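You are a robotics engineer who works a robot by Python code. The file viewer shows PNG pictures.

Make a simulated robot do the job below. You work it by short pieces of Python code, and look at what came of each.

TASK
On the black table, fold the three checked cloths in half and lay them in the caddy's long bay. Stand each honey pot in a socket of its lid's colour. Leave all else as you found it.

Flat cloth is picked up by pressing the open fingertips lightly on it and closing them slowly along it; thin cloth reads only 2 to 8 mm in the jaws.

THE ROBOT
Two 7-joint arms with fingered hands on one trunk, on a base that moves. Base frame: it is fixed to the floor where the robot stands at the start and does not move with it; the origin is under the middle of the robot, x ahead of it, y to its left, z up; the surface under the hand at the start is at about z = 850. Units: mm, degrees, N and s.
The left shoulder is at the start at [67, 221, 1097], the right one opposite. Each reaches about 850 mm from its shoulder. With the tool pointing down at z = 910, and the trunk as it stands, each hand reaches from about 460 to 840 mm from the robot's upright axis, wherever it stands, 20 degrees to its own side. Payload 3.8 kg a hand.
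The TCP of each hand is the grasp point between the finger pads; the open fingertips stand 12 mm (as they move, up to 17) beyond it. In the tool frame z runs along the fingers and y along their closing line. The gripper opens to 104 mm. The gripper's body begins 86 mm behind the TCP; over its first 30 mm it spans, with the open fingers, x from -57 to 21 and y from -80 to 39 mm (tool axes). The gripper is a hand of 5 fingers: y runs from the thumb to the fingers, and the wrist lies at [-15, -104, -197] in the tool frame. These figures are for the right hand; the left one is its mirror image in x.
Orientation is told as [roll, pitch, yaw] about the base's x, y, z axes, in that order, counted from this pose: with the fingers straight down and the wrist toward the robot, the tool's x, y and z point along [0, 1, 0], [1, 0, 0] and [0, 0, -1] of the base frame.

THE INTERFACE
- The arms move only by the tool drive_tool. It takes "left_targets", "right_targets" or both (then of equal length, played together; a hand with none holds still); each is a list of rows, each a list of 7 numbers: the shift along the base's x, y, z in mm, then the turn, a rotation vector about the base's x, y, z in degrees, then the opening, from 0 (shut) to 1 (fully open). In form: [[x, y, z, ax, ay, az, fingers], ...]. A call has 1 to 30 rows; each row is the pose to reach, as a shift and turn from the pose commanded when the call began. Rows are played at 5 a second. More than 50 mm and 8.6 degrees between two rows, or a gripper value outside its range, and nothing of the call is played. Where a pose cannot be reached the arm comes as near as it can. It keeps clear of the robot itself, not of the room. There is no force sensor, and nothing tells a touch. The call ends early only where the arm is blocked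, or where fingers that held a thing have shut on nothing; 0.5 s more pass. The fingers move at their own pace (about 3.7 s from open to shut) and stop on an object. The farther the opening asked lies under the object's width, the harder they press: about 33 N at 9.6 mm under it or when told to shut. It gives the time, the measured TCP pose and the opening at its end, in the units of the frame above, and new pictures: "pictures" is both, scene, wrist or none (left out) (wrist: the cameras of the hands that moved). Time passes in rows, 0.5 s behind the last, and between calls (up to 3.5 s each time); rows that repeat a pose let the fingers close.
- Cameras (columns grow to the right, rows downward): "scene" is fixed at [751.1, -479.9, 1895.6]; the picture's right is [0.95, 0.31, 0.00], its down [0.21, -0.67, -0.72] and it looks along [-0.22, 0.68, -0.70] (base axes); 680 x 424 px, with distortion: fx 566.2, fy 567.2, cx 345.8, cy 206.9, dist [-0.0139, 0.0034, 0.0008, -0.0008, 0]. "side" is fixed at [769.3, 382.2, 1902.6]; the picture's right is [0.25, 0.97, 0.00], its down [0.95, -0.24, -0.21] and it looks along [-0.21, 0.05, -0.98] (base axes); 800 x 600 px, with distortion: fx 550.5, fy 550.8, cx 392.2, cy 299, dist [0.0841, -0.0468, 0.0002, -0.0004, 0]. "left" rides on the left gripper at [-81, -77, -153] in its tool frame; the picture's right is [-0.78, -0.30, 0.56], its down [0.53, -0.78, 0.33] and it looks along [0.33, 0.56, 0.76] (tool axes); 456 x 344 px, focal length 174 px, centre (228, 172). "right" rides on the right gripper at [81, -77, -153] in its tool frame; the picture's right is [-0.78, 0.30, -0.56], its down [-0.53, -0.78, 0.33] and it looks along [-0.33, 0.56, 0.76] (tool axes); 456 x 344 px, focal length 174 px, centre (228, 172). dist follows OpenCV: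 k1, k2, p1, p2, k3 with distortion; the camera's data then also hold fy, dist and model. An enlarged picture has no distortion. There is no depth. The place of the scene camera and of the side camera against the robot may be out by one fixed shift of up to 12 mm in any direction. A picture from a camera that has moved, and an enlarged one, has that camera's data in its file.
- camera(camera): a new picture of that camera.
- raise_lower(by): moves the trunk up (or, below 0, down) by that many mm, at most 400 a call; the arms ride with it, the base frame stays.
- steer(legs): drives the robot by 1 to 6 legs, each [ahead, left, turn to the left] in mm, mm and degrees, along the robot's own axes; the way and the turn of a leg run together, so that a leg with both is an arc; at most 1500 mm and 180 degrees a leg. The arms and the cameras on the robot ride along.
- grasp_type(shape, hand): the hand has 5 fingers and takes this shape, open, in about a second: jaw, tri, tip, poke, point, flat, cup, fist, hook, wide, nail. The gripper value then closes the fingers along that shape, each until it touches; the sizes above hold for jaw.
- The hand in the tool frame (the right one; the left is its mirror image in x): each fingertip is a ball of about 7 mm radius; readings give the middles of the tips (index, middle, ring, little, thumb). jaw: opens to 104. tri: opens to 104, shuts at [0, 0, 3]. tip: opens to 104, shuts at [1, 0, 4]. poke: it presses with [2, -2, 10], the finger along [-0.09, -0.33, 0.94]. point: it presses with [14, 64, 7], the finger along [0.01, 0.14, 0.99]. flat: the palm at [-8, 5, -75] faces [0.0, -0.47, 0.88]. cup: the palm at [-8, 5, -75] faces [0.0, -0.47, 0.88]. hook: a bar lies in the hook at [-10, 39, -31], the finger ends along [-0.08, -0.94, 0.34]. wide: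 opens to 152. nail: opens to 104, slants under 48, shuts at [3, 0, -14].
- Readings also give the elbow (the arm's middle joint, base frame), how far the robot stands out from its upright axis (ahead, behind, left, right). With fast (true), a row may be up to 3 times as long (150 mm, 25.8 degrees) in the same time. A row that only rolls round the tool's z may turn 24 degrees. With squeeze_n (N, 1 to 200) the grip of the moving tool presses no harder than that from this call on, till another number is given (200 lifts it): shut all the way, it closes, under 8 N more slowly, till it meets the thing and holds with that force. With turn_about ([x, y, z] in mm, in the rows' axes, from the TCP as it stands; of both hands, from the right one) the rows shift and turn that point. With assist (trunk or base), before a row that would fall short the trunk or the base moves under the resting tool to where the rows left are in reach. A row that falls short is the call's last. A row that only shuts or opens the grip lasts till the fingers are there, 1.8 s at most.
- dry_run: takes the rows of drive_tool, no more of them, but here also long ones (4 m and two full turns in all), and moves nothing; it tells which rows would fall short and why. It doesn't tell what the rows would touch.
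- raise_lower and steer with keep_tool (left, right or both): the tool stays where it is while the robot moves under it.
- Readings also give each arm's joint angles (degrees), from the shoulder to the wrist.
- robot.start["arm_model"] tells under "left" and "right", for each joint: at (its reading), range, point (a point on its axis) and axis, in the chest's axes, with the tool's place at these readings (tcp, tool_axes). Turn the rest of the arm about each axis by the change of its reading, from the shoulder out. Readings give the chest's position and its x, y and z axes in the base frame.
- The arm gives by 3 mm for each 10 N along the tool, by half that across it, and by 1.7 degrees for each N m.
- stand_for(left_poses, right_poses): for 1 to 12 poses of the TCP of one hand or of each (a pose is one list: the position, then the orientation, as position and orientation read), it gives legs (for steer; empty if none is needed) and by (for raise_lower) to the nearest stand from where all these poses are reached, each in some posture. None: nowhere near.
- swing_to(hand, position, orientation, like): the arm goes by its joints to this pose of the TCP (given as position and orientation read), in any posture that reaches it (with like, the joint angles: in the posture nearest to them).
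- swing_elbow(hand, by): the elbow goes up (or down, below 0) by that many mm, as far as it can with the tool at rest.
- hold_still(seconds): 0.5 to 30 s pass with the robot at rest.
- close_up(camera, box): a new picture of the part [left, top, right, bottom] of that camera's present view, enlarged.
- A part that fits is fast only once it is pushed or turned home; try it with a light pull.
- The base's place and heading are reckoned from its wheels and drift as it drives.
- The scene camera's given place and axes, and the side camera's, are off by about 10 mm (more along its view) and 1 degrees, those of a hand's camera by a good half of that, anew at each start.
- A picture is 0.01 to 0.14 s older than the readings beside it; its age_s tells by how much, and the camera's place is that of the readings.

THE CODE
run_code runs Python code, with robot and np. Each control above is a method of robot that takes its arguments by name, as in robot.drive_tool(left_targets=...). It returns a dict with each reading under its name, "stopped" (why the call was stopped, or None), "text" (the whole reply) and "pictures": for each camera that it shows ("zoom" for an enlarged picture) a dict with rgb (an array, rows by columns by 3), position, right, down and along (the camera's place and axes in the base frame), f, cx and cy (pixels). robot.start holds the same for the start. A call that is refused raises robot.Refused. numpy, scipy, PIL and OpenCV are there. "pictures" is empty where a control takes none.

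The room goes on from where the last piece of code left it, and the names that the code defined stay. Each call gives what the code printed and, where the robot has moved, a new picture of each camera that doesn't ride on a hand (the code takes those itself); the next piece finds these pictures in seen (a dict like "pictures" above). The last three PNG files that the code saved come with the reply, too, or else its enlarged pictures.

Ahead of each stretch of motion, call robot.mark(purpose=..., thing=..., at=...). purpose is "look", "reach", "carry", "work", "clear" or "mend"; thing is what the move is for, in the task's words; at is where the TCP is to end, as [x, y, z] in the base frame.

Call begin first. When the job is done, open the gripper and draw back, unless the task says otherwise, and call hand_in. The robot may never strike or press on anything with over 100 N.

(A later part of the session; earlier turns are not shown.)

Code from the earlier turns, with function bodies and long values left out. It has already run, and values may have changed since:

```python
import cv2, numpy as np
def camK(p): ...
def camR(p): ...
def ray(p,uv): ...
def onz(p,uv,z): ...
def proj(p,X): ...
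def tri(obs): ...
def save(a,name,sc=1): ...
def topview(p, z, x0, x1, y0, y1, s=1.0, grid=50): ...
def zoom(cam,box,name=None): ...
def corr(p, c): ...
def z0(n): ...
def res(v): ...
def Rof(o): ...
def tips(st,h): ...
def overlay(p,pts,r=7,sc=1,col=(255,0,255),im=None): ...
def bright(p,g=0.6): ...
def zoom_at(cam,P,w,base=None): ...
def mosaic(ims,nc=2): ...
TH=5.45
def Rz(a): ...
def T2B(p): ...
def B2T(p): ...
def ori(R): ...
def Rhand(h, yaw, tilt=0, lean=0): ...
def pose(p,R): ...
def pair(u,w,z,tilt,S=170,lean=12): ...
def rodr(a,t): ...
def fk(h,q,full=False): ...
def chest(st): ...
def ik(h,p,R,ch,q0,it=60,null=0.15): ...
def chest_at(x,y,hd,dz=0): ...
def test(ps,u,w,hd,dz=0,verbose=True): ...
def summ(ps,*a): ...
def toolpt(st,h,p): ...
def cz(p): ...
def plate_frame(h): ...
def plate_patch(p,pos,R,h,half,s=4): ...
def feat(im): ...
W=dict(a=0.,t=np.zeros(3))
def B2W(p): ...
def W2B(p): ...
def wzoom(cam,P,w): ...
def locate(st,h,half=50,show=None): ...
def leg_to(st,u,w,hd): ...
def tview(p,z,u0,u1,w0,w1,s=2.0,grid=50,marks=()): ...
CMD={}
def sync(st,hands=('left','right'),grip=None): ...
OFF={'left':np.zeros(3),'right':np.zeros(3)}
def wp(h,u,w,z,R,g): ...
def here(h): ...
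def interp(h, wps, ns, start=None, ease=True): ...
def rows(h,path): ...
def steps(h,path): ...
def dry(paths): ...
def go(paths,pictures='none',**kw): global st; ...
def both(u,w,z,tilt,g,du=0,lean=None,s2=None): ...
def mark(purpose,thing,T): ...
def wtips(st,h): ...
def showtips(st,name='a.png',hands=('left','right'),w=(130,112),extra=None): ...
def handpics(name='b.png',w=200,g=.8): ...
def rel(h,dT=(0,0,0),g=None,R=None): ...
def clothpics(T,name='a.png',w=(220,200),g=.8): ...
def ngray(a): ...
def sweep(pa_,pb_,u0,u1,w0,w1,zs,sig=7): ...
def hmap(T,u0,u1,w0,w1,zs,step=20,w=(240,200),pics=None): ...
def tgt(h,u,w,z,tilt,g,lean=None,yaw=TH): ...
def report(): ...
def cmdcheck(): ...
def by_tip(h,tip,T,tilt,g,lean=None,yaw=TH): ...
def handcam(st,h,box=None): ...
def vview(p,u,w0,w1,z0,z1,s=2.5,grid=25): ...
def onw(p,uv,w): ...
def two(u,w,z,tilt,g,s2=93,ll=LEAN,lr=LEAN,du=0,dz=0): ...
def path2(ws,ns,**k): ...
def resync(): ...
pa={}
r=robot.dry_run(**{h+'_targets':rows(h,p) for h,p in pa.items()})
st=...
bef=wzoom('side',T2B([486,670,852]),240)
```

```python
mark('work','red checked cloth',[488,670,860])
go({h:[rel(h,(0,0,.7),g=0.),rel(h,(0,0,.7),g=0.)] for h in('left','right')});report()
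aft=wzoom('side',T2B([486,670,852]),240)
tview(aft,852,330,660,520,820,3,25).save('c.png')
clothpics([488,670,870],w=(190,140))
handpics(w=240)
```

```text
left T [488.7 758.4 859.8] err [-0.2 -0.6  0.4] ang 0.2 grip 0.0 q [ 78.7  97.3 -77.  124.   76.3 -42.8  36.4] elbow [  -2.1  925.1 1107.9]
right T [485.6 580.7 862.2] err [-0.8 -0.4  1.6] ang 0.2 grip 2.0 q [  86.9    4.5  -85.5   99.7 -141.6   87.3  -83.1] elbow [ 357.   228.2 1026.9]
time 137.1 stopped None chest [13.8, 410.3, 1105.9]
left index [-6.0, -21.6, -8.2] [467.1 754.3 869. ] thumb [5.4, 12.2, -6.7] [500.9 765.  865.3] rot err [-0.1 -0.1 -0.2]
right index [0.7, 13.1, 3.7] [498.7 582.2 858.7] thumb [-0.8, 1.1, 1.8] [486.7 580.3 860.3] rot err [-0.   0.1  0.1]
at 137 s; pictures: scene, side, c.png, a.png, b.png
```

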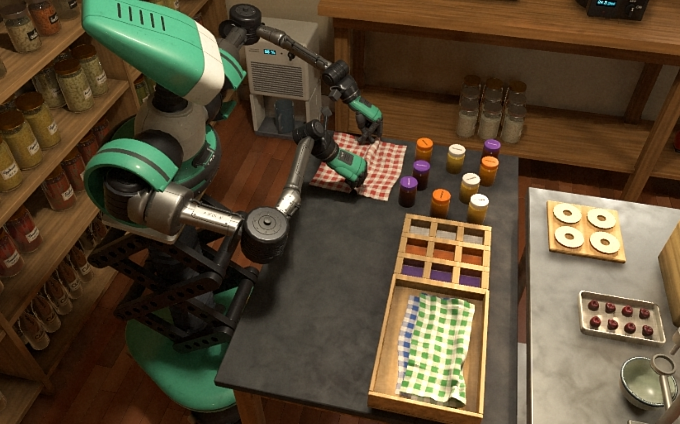

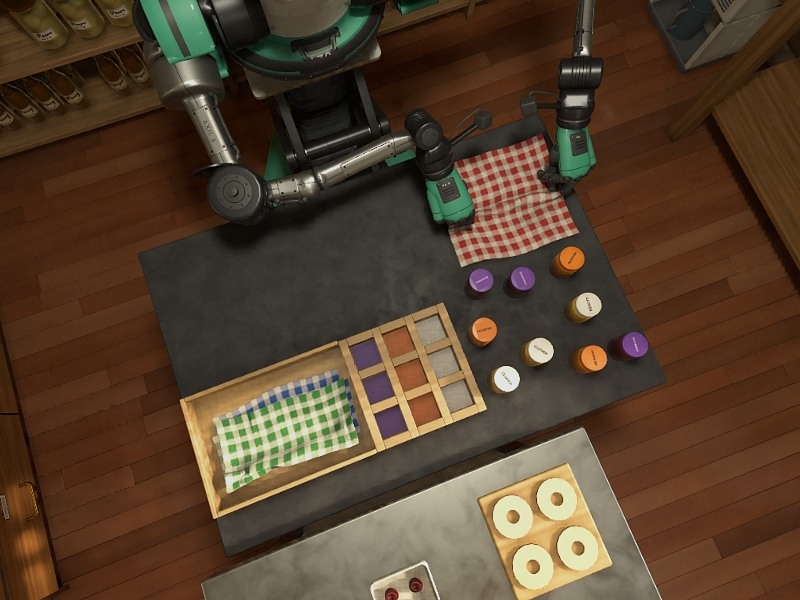

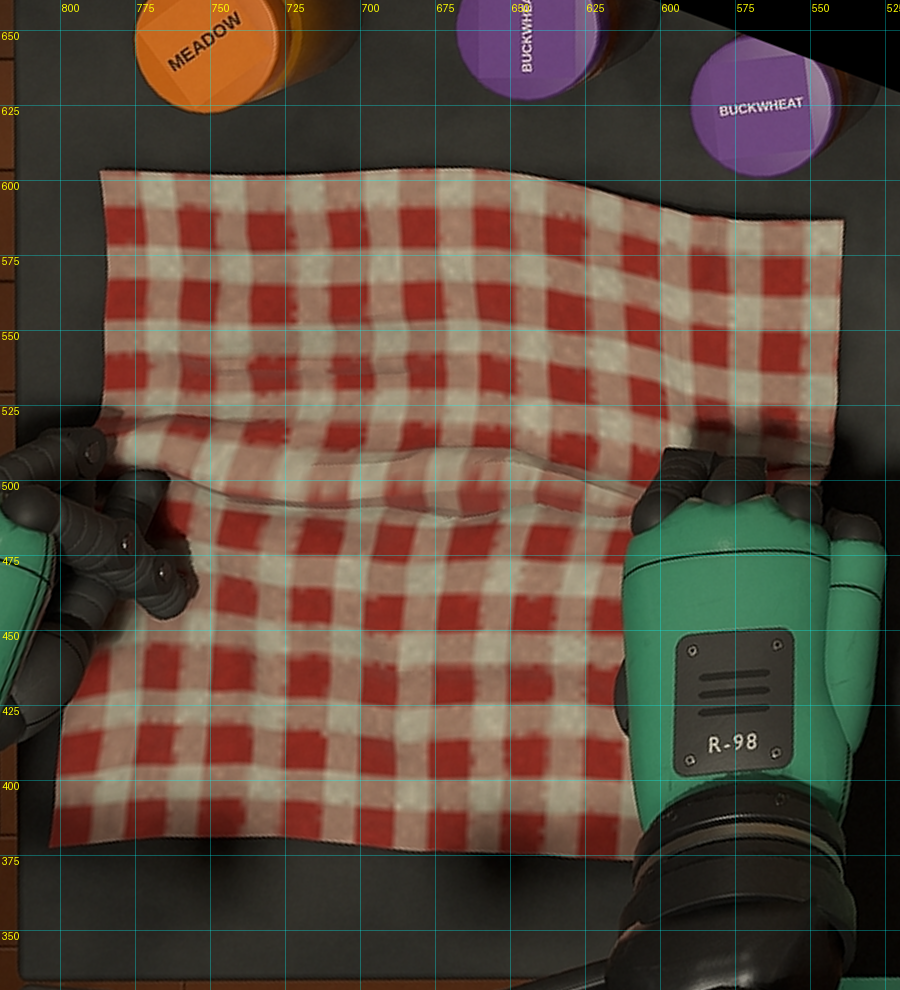

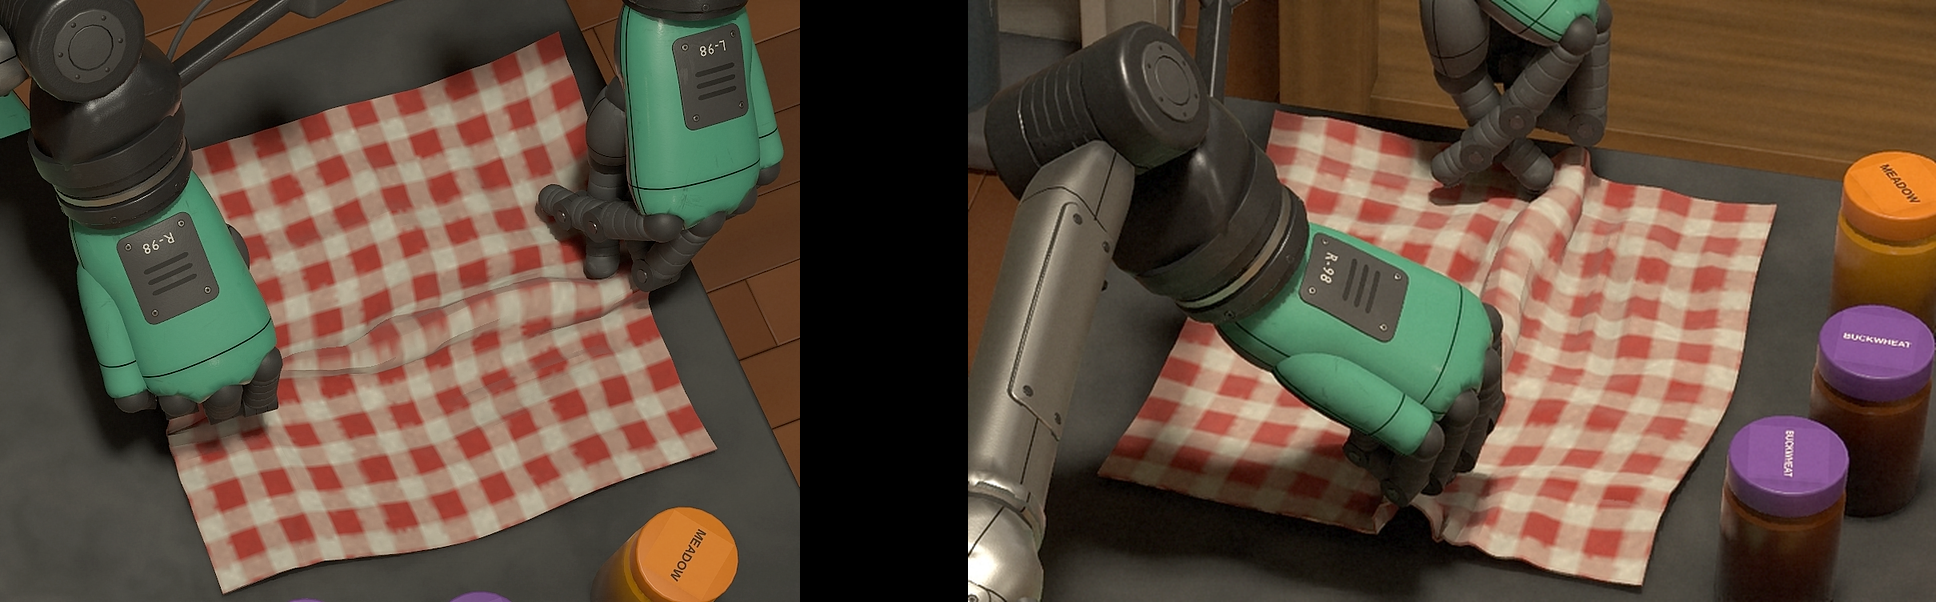

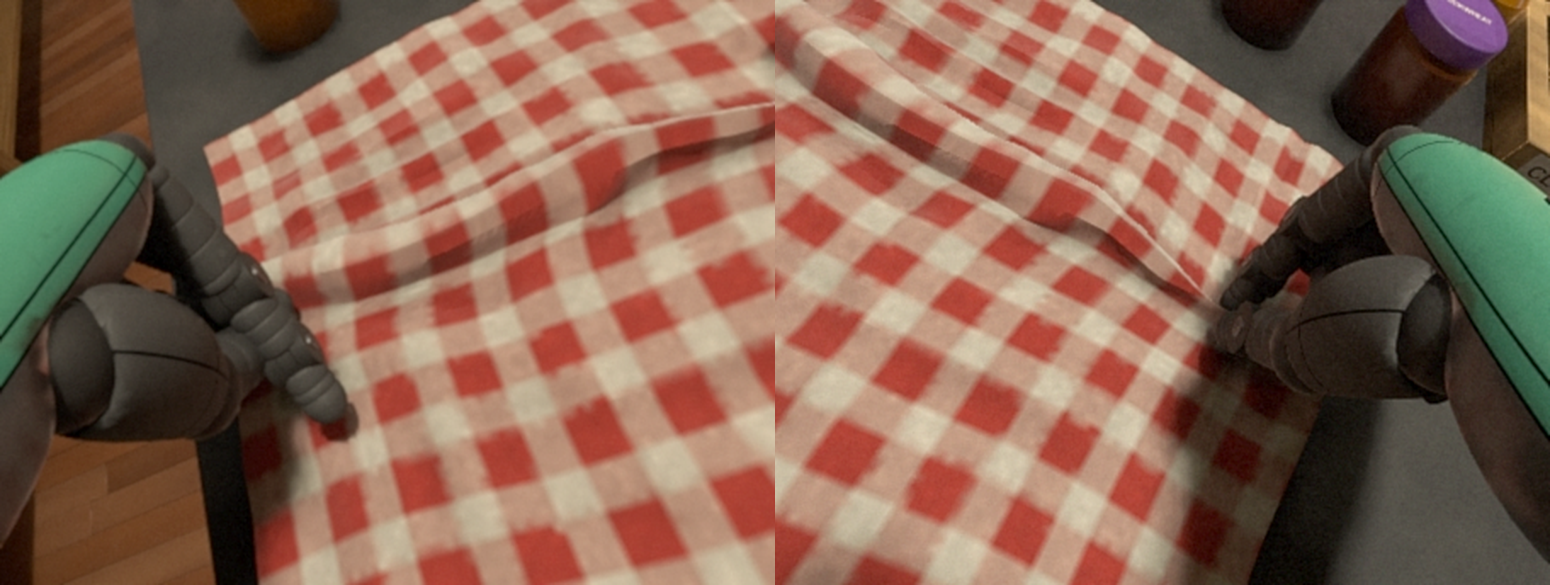

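```python
mark('mend','red checked cloth',[512,759,860])
pl=interp('left',[tgt('left',489,759,884,0,0.)],[2])
pl+=interp('left',[tgt('left',508,759,884,-.8,.42),tgt('left',512,759,870,-.8,.42),tgt('left',512,759,859.6,-.8,.42)],[9,2,3],start=pl[-1])
pl=[(p,R,g if i<2 else .42) for i,(p,R,g) in enumerate(pl)]
go({'left':pl});report()
aft=wzoom('side',T2B([486,670,852]),240)
tview(aft,852,330,660,520,820,3,25).save('c.png')
clothpics([500,730,870],w=(140,112))
handpics(w=240)
```

```text
left T [511.4 758.2 860.4] err [-0.5 -0.8  0.8] ang 0.3 grip 43.6 q [ 77.9  92.4 -74.6 118.9  77.7 -45.3  35.1] elbow [  21.  927. 1099.]
time 141.6 stopped None chest [13.6, 410.3, 1105.9]
left index [0.0, 29.2, 3.7] [540.6 757.4 856.4] thumb [-0.1, -29.8, 2.7] [481.6 757.6 858.1] rot err [-0.3 -0.1 -0.1]
right index [0.7, 13.1, 3.7] [498.7 582.1 858.7] thumb [-0.8, 1.1, 1.8] [486.7 580.2 860.3] rot err [ 0.  -0.   0.1]
at 142 s; pictures: scene, side, c.png, a.png, b.png
```

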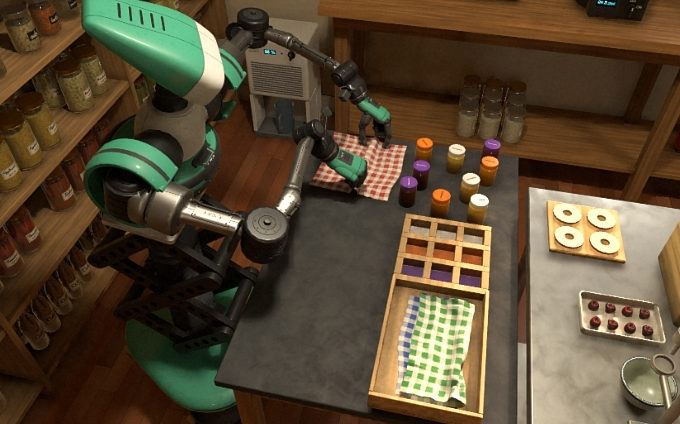

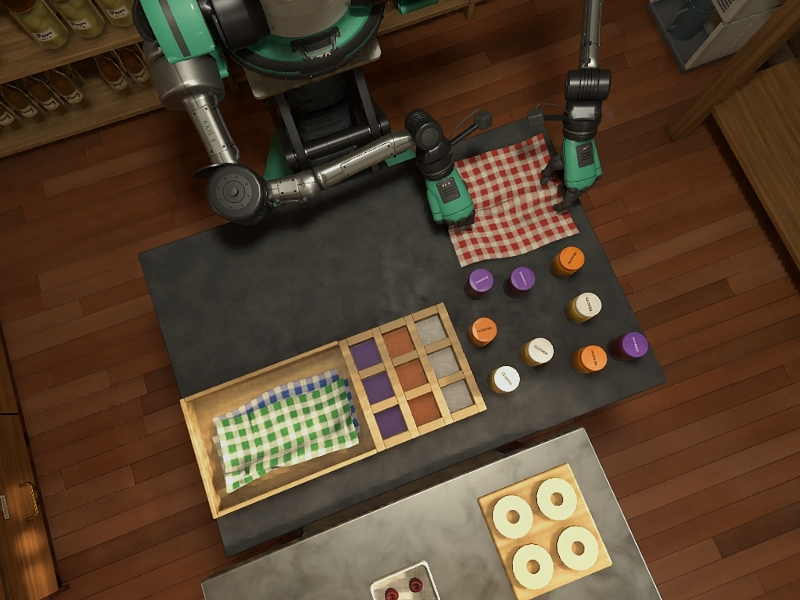

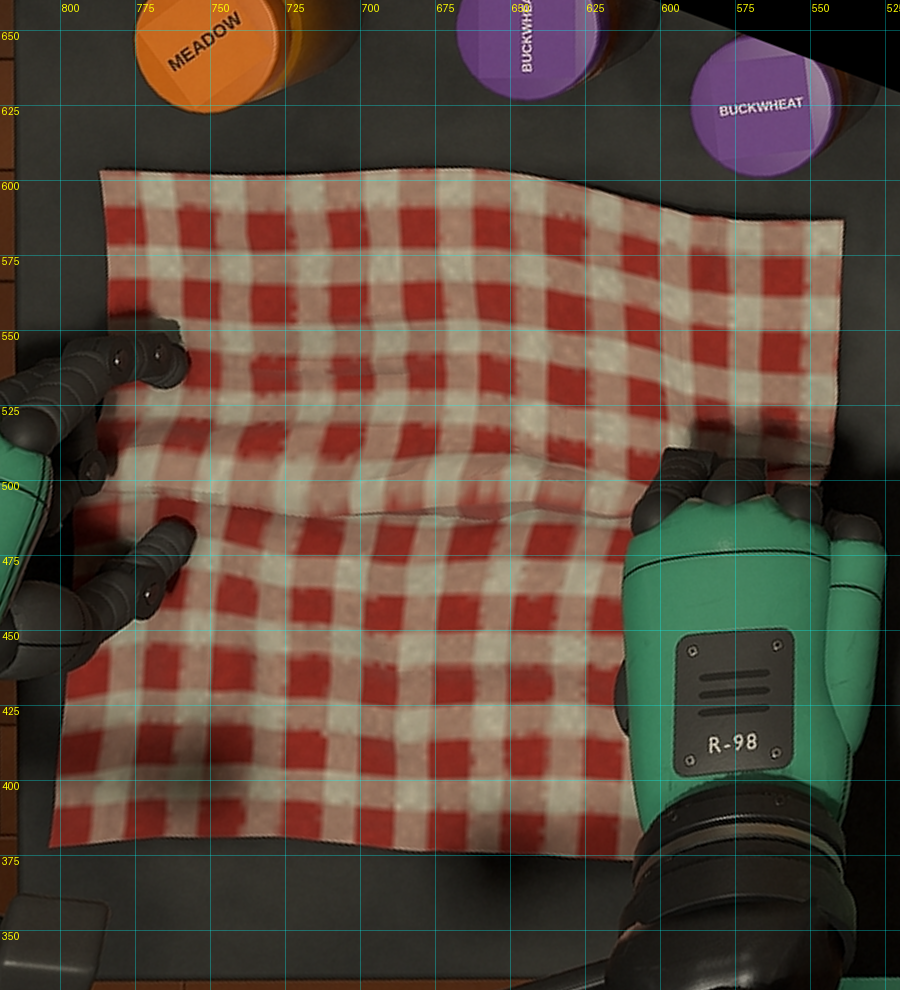

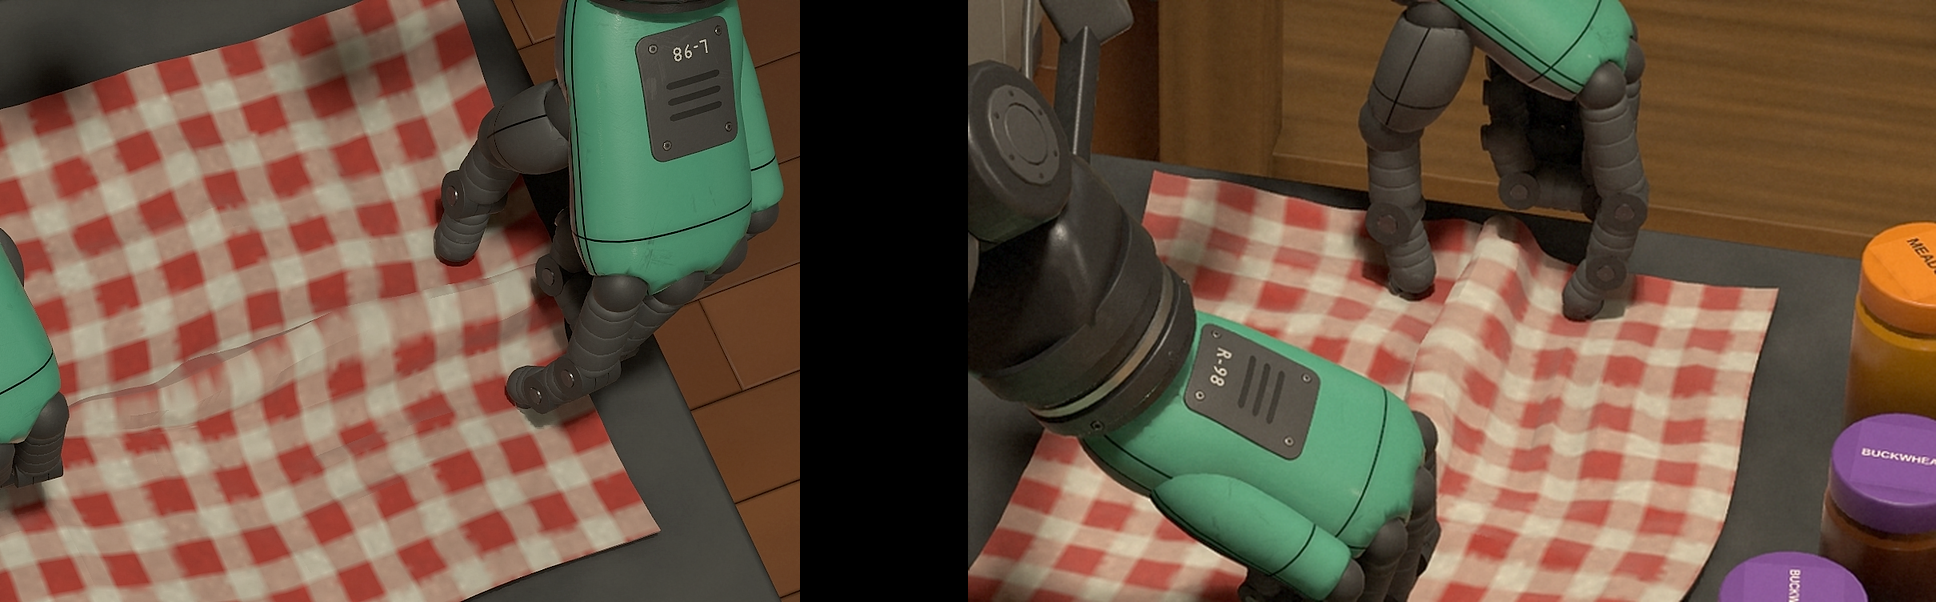

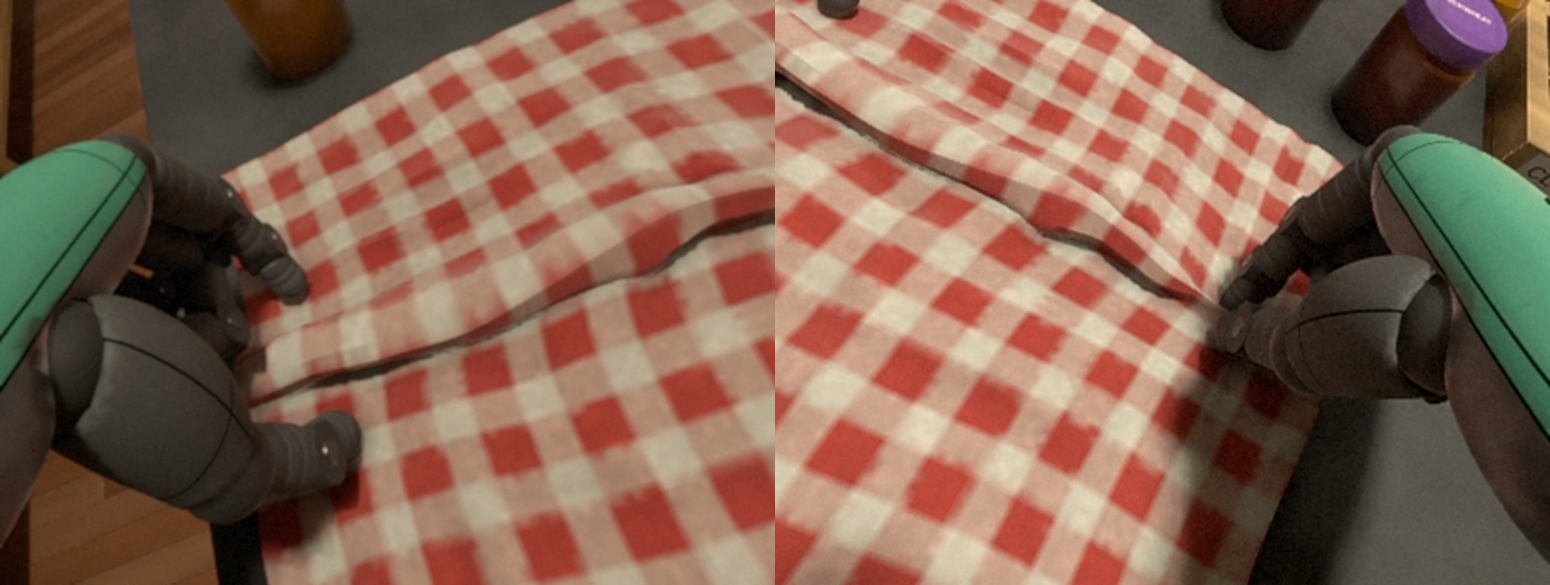

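```python
mark('work','red checked cloth',[512,759,860])
go({'left':[tgt('left',511,759,859.7,0.4,.42),tgt('left',511,759,859.7,0.4,0.)]});report()
aft=wzoom('side',T2B([486,670,852]),240)
tview(aft,852,330,660,520,820,3,25).save('c.png')
clothpics([500,700,870],w=(170,130))
handpics(w=240)
```

```text
left T [510.1 757.9 861. ] err [-0.8 -1.2  1.3] ang 0.3 grip 0.0 q [ 77.7  93.1 -74.8 119.8  76.7 -44.2  35.8] elbow [  17.8  927.  1100.1]
time 144.6 stopped None chest [13.4, 410.3, 1105.9]
left index [-1.9, 3.4, 3.8] [513.5 755.2 857.7] thumb [-0.6, -11.1, 3.8] [499.  756.5 857.4] rot err [-0.1  0.2 -0.2]
right index [0.7, 13.1, 3.7] [498.7 582.  858.7] thumb [-0.8, 1.1, 1.8] [486.7 580.1 860.3] rot err [ 0.  -0.   0.1]
at 145 s; pictures: scene, side, c.png, a.png, b.png
```

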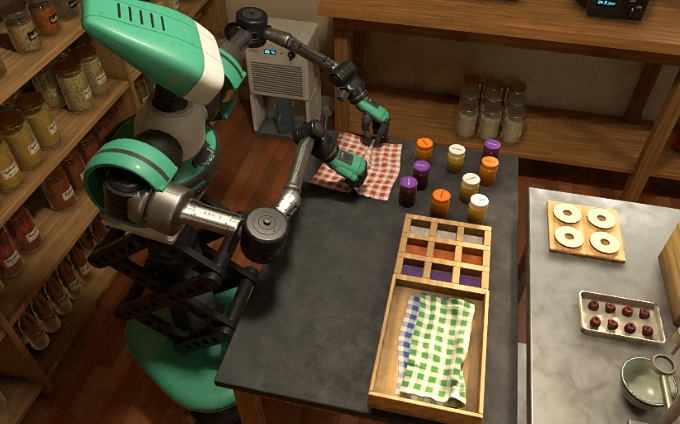

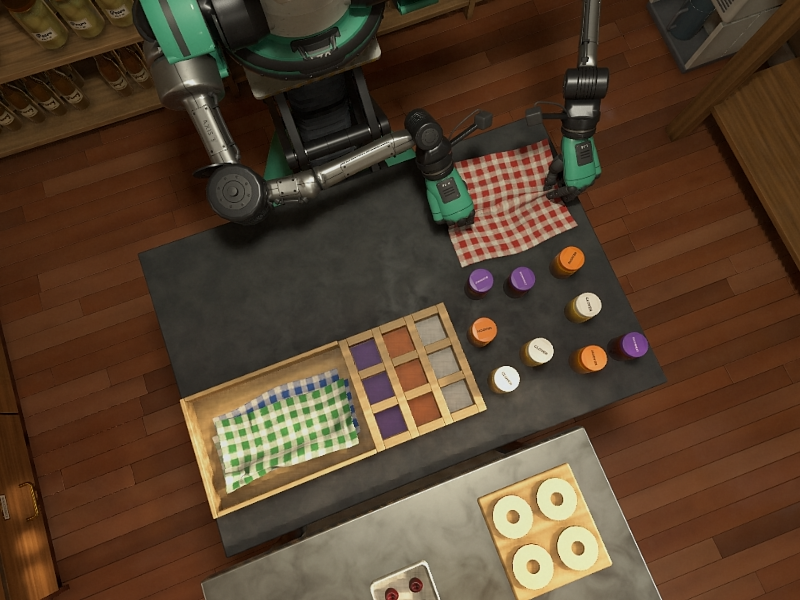

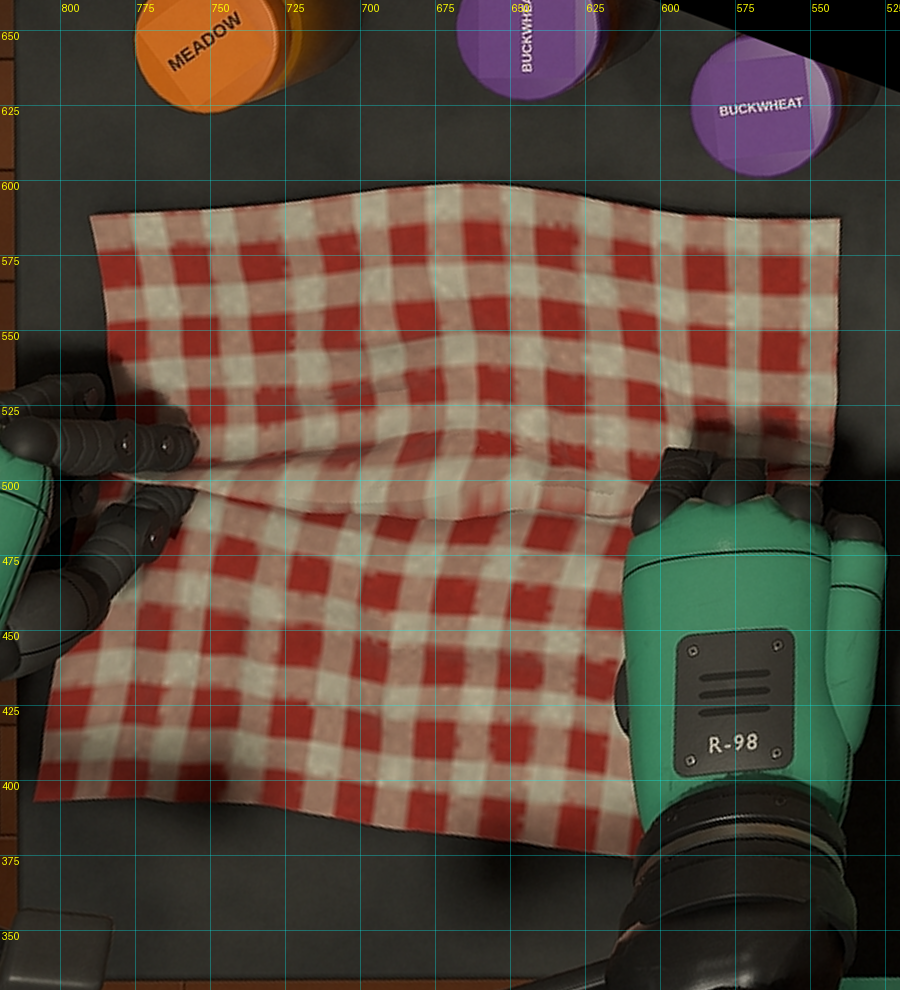

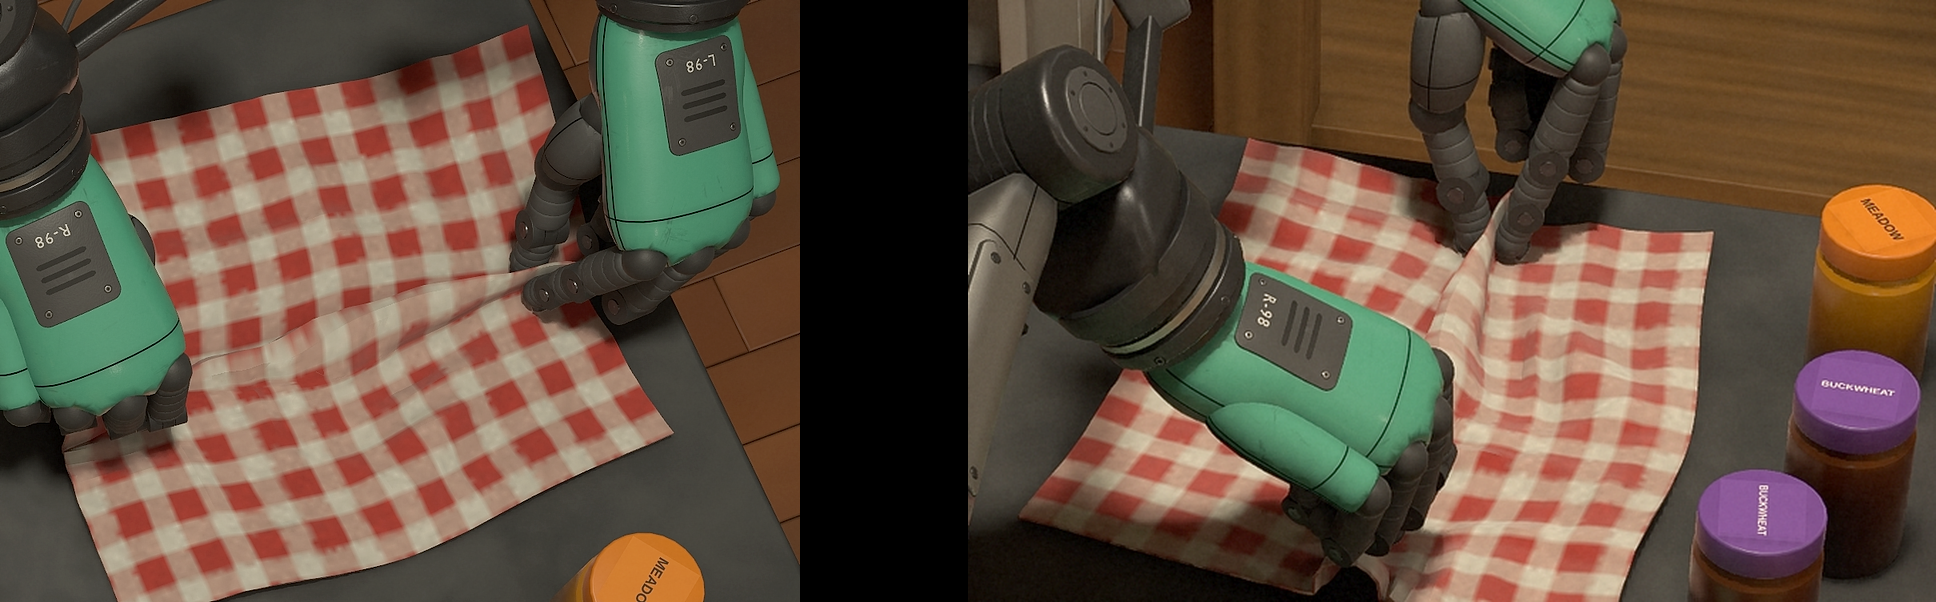

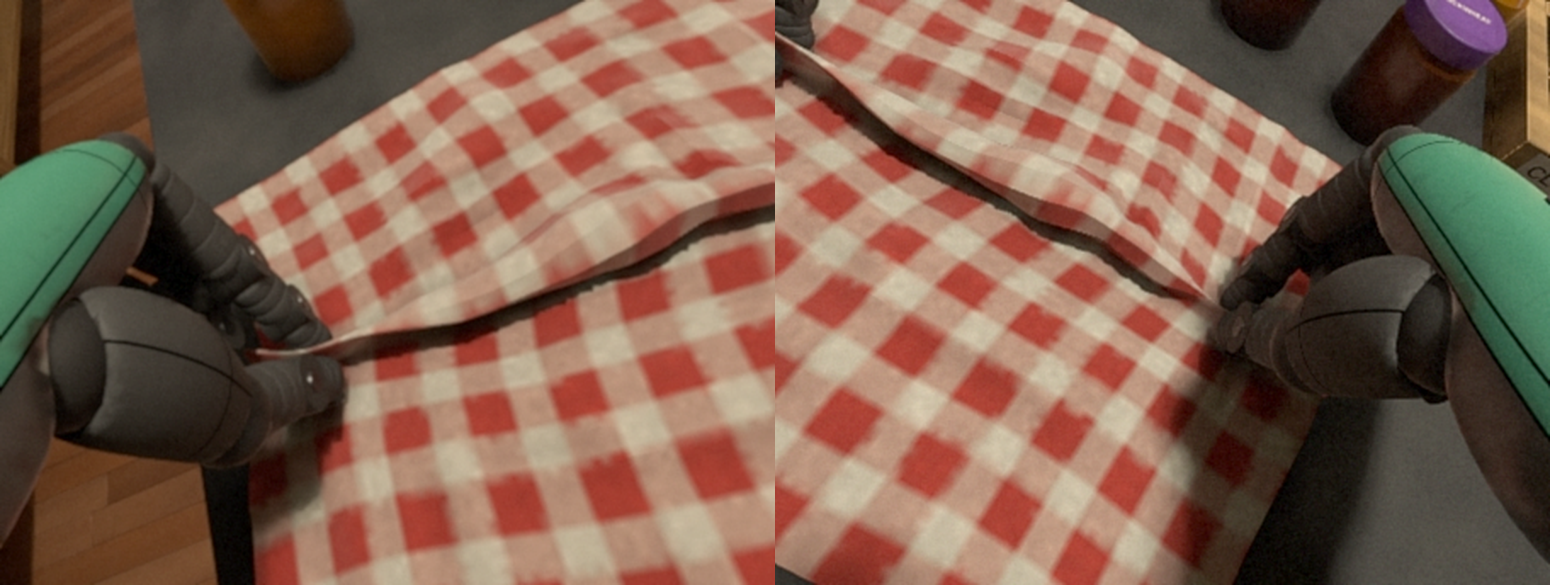

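```python
H,C=hmap([750,116,860],680,845,-10,250,np.arange(856,892,.5),w=(230,230))
mark('work','red checked cloth',[520,600,1050])
K=dict(s2=88.5,du=5)
ws=[two(499,669,915,0,0,s2=88.5,du=9),two(502,660,990,0,0,**K),two(520,590,1052,1,0,**K)]
pa=path2(ws,[5,4,5])
r=robot.dry_run(**{h+'_targets':rows(h,p) for h,p in pa.items()});print(r['text'][:100])
if r['text'].startswith('every row'):
    go(pa);report()
    hA,hB=clothpics([520,590,970],w=(230,170),g=.7)
    handpics(w=330)
```

```text
u\w  240  220  200  180  160  140  120  100   80   60   40   20    0
  840    .   20    6   11    6    6    6   15    6    6    .   28   30
  830    .   20   20   18   20   20   24   24   18    .    .   29    .
  820    .   20   19   19   20   24   28   28    .    .    .   28    .
  810    .   21   18   18   20   24   28   28    .    .   27    .   35
  800    .   24   17   14    .    .    .    .    .    .   27    .    .
  790    .   22   14   10    9    9    9   10   12    .    .    .    .
  780    .    .   12   10    9    9    9   10   10   11   10   10   14
  770    .   12   10    9   10   10   10   10   10   10   10   38   14
  760   12   12   10   10   10   10   12   12   10   10   10   38    .
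  750    .   14   13   12   11   10   12   12   11   11   10   38    .
  740   12   12   12   12   10   10   11   12   12   12   11   11   12
  730   11   12   12   12   11   10   11   12   13   13   12   12   12
  720   12   12   12   12   12   12   12   13   14   13   13   12   12
  710    .    .    6    6   34    .    .    .    .   12   12   12   12
  700    6    6    6    6   34    6    6    6    6    6    6   10    .
  690    6    6    6    6    6    6    6    6    6    6    6    6    .
{'left': (np.float64(25.3), np.float64(0.3)), 'right': (np.float64(25.2), np.float64(0.3))}
every row is in reach
left fingertips at the last pose, as now bent (base frame): [[465.0, 709.0, 10
left T [ 525.2  677.5 1052.4] err [ 0.3 -1.   0.4] ang 0.2 grip 0.0 q [ 97.2  76.2 -59.4 118.3  83.7 -78.5  46. ] elbow [  98.9  919.9 1106. ]
right T [ 515.1  500.8 1052.1] err [ 0.2 -0.7  0.1] ang 0.2 grip 2.0 q [ 105.9   16.2  -70.9  103.9 -118.7   94.9  -94.2] elbow [ 365.   167.  1130.9]
time 147.9 stopped None chest [14.2, 410.5, 1105.9]
left index [-2.4, 3.8, 3.7] [ 529.1  674.3 1049.3] thumb [0.2, -10.5, 3.0] [ 514.8  677.  1049.2] rot err [ 0.2 -0.1 -0. ]
right index [0.7, 13.1, 3.7] [ 528.2  502.3 1048.9] thumb [-0.8, 1.1, 1.8] [ 516.2  500.4 1050.2] rot err [0.2 0.  0.1]
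at 149 s; pictures: scene, side, a.png, b.png
```

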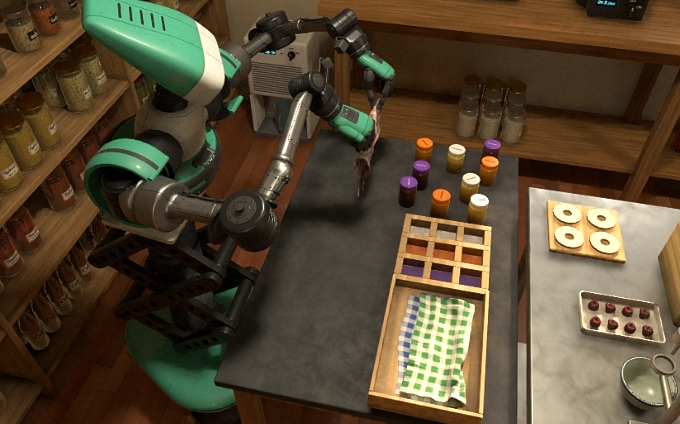

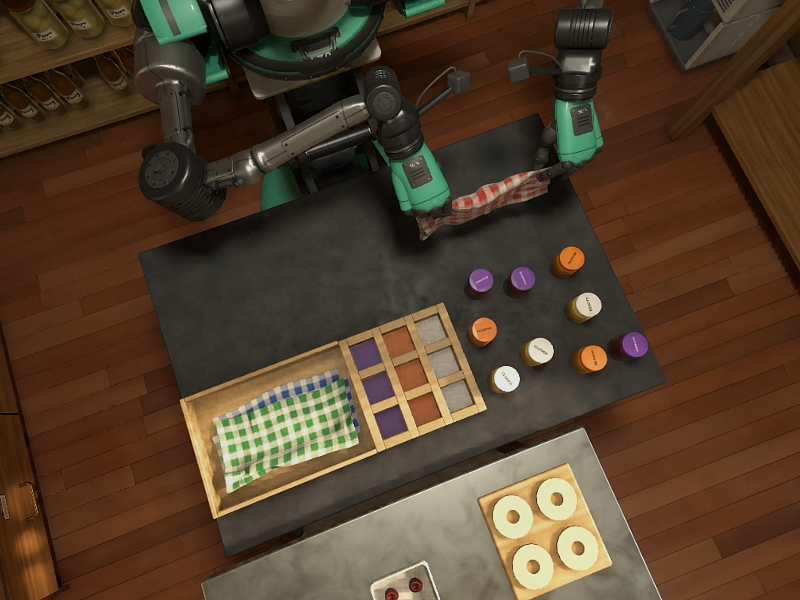

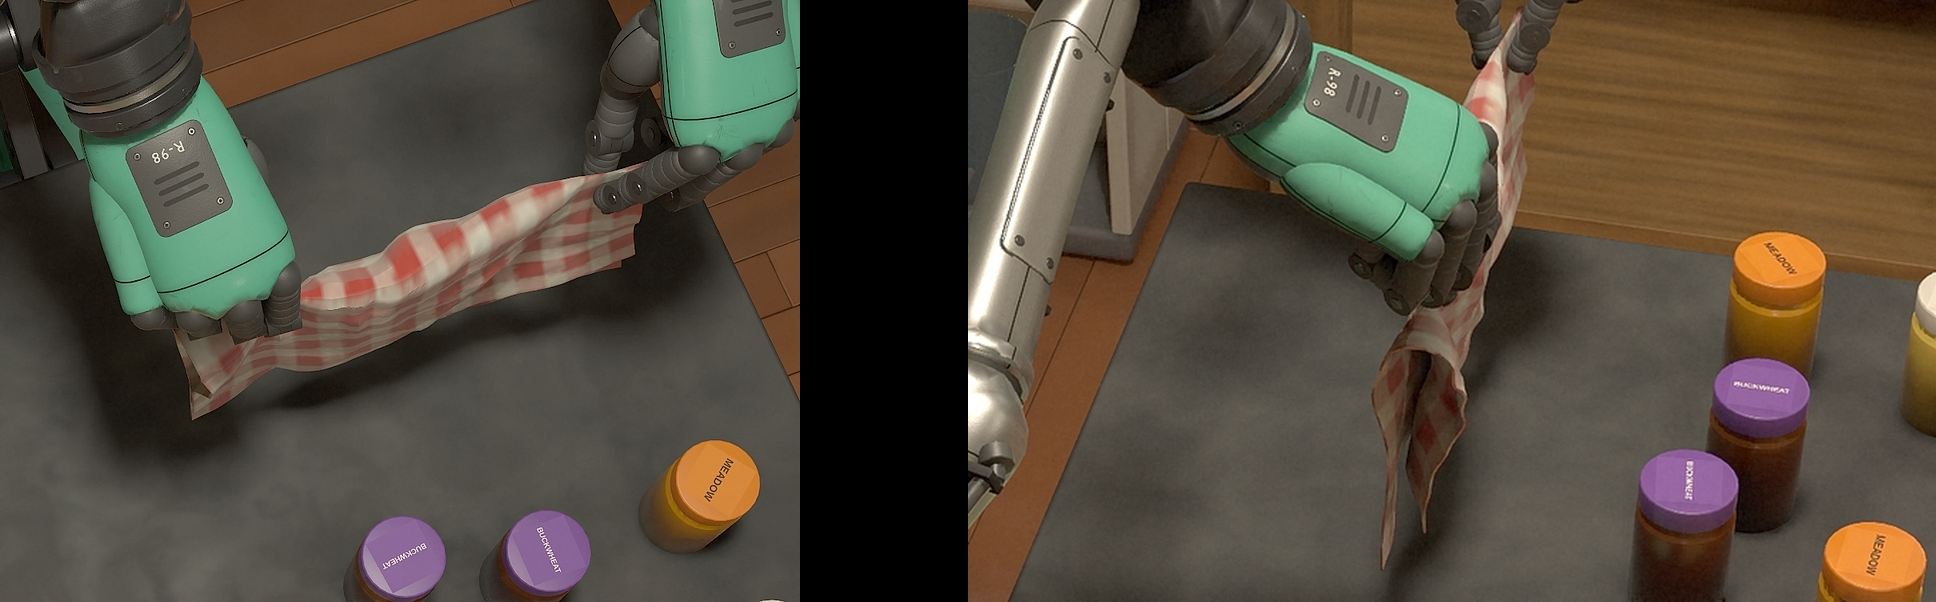

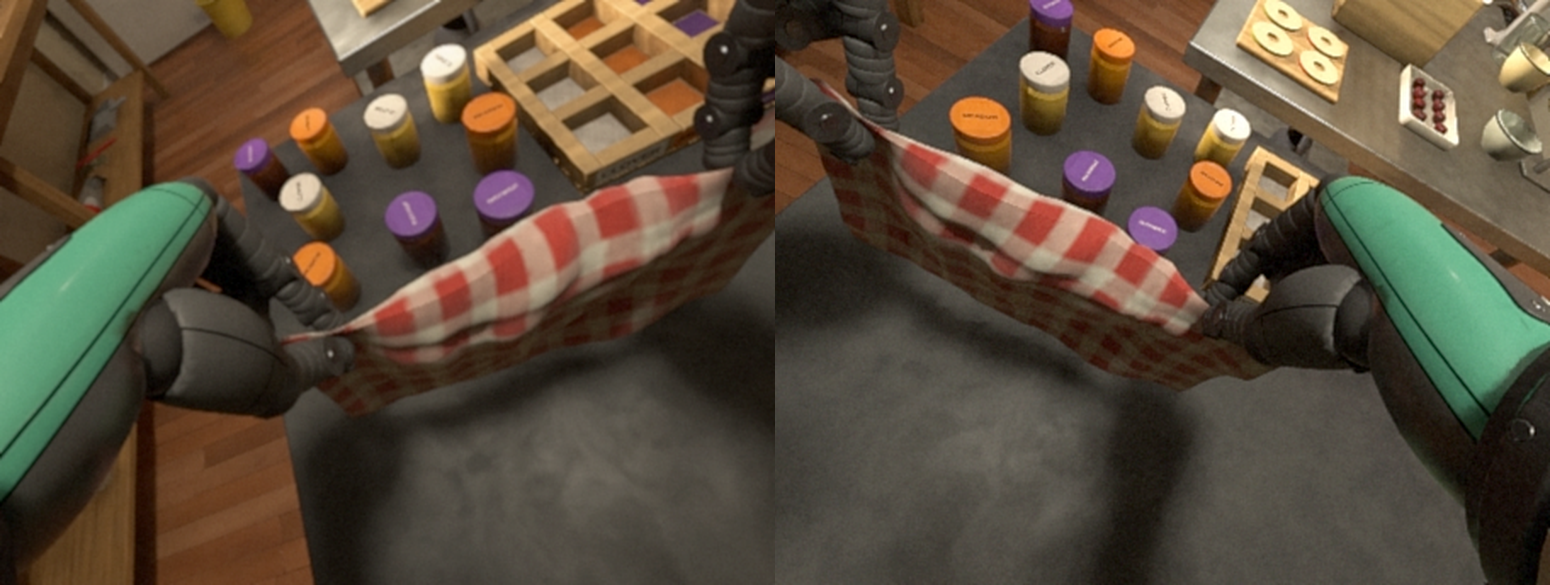

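```python
k=680/968
for a,b in(((192,419),(415*k,569*k)),((209,399),(456*k,533*k))):
    P,e=tri([(hA,a),(hB,b)]);print(B2T(P),e)
mark('carry','red checked cloth',[530,370,1050])
lg=leg_to(st,35,190,TH);print(lg)
st=robot.steer(legs=[lg]);sync(st);print(st['stopped'],st['robot x, y, heading'],[here(h) for h in CMD],st['left_grip_width'],st['right_grip_width'])
for h in('left','right'): print(h,locate(st,h))
print(OFF)
showtips(st)
```

```text
[516.7 475.2 905.8] [5.7, 5.7]
[524.9 482.7 927.5] [3.3, 3.3]
[8.729037738809167, -220.1719962991279, -0.04999999999999982]
None [16.4, 184.2, 5.1] [array([ 533.9,  455.6, 1052.3]), array([ 523.5,  278.5, 1052.3])] 0.0 2.0
left (array([-4.3, 10. , -5.3]), [0.8, 0.8], [0.94, 0.35])
right (array([-1.6, -0.7, -2.7]), [0.9, 0.9], [0.97, 0.92])
{'left': array([-3. , 11.7, -3. ]), 'right': array([-1.5,  1. ,  0. ])}
at 153 s; pictures: scene, side, a.png
```

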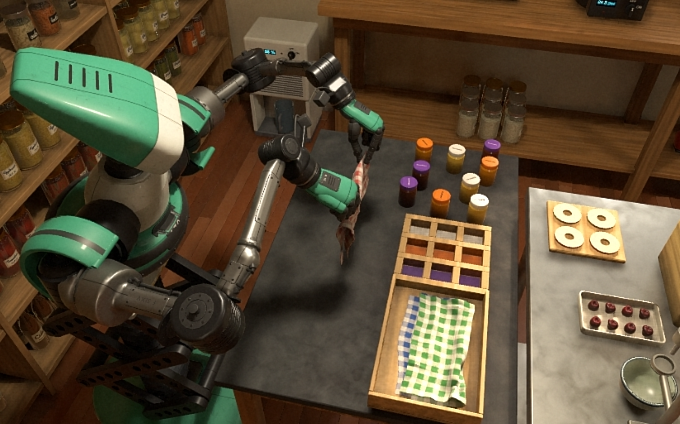

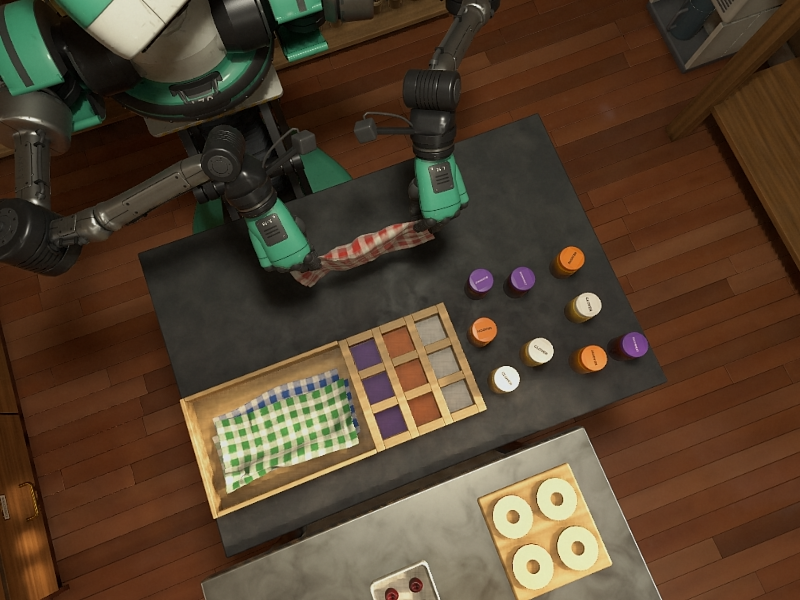

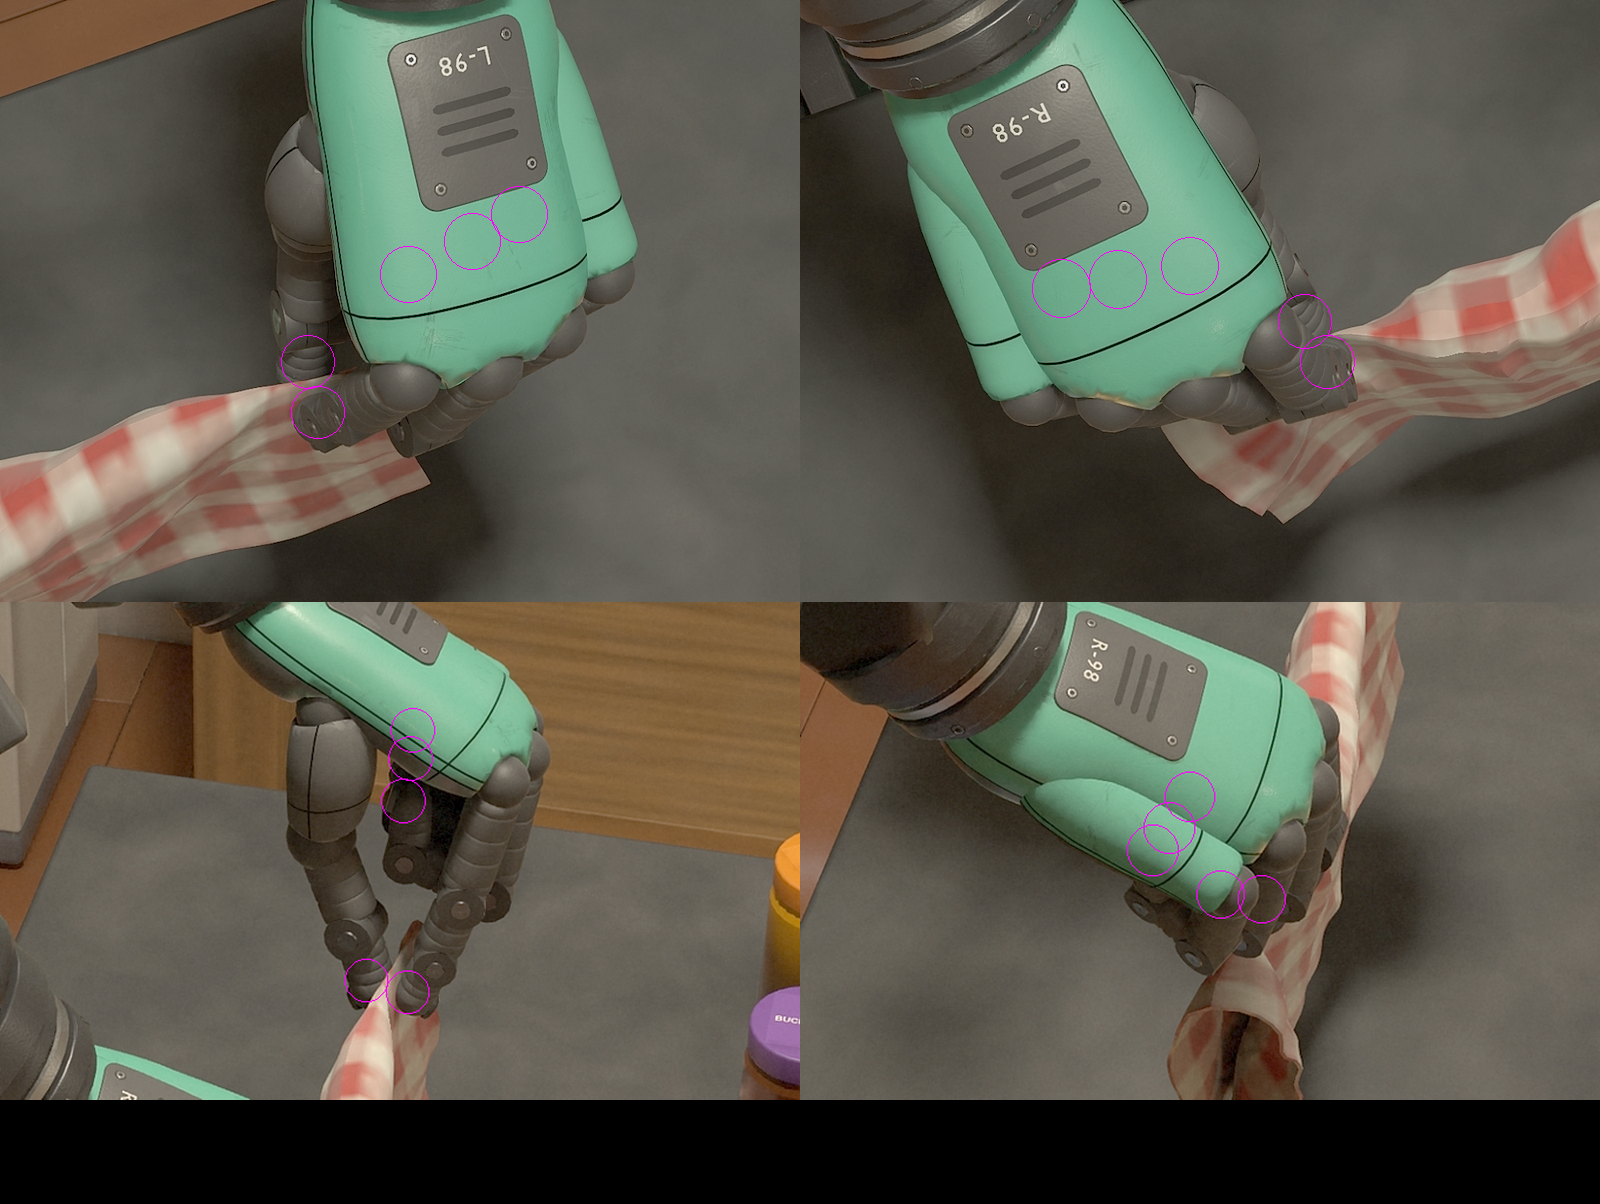

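```python
mark('carry','red checked cloth',[698,113,888])
K=dict(ll=15,lr=8,du=3.5,dz=1.0)
ws=[two(650,200,1060,5,0,s2=87.8,du=4.5,ll=13,lr=10),two(795,113,1052,13,0,s2=86.2,**K),two(820,113,1025,14,0,s2=86,**K),two(807,113,1012,13,0,s2=86,**K),two(802,113,994,12,0,s2=86,**K),
    two(778,113,975,8,0,s2=86.2,**K),two(722,113,915,-3,0,s2=87,**K),two(698,113,887,-7,0,s2=87.2,**K)]
pa=path2(ws,[6,5,3,2,2,3,5,4])
r=robot.dry_run(**{h+'_targets':rows(h,p) for h,p in pa.items()});print(r['text'][:200])
if r['text'].startswith('every row'):
    go(pa);report()
    a,b=clothpics([750,116,870],w=(240,220))
    tview(a,868,620,880,-60,290,2.4,25).save('c.png')
    handpics(w=330)
```

```text
{'left': (np.float64(45.5), np.float64(2.5)), 'right': (np.float64(45.4), np.float64(2.5))}
every row is in reach
left fingertips at the last pose, as now bent (base frame): [[687.0, 249.0, 888.0], [685.0, 276.0, 945.0], [682.0, 293.0, 949.0], [679.0, 305.0, 950.0], [673.0, 250.0, 890.0]]
ri
left T [701.6 199.4 888.3] err [ 0.2 -0.7  0.3] ang 0.2 grip 0.0 q [ 91.   18.8 -74.6  68.9  61.8 -67.8  55.4] elbow [ 335.9  508.1 1053.9]
right T [694.2  25.9 885.8] err [-0.3  0.1 -0.2] ang 0.3 grip 2.0 q [  89.5   39.6  -73.5   79.8 -114.3   69.2 -136.9] elbow [ 359.  -167.1 1056.1]
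time 159.9 stopped None chest [44.1, 189.4, 1105.5]
left index [-2.4, 3.8, 3.7] [705.  196.2 884.9] thumb [0.2, -10.5, 3.0] [690.8 198.9 886.7] rot err [ 0.1 -0.  -0.2]
right index [2.1, 12.6, 4.0] [706.2  28.6 880.6] thumb [-3.2, 5.0, 1.3] [698.9  22.9 883.5] rot err [0.2 0.1 0.1]
at 160 s; pictures: scene, side, a.png, c.png, b.png
```

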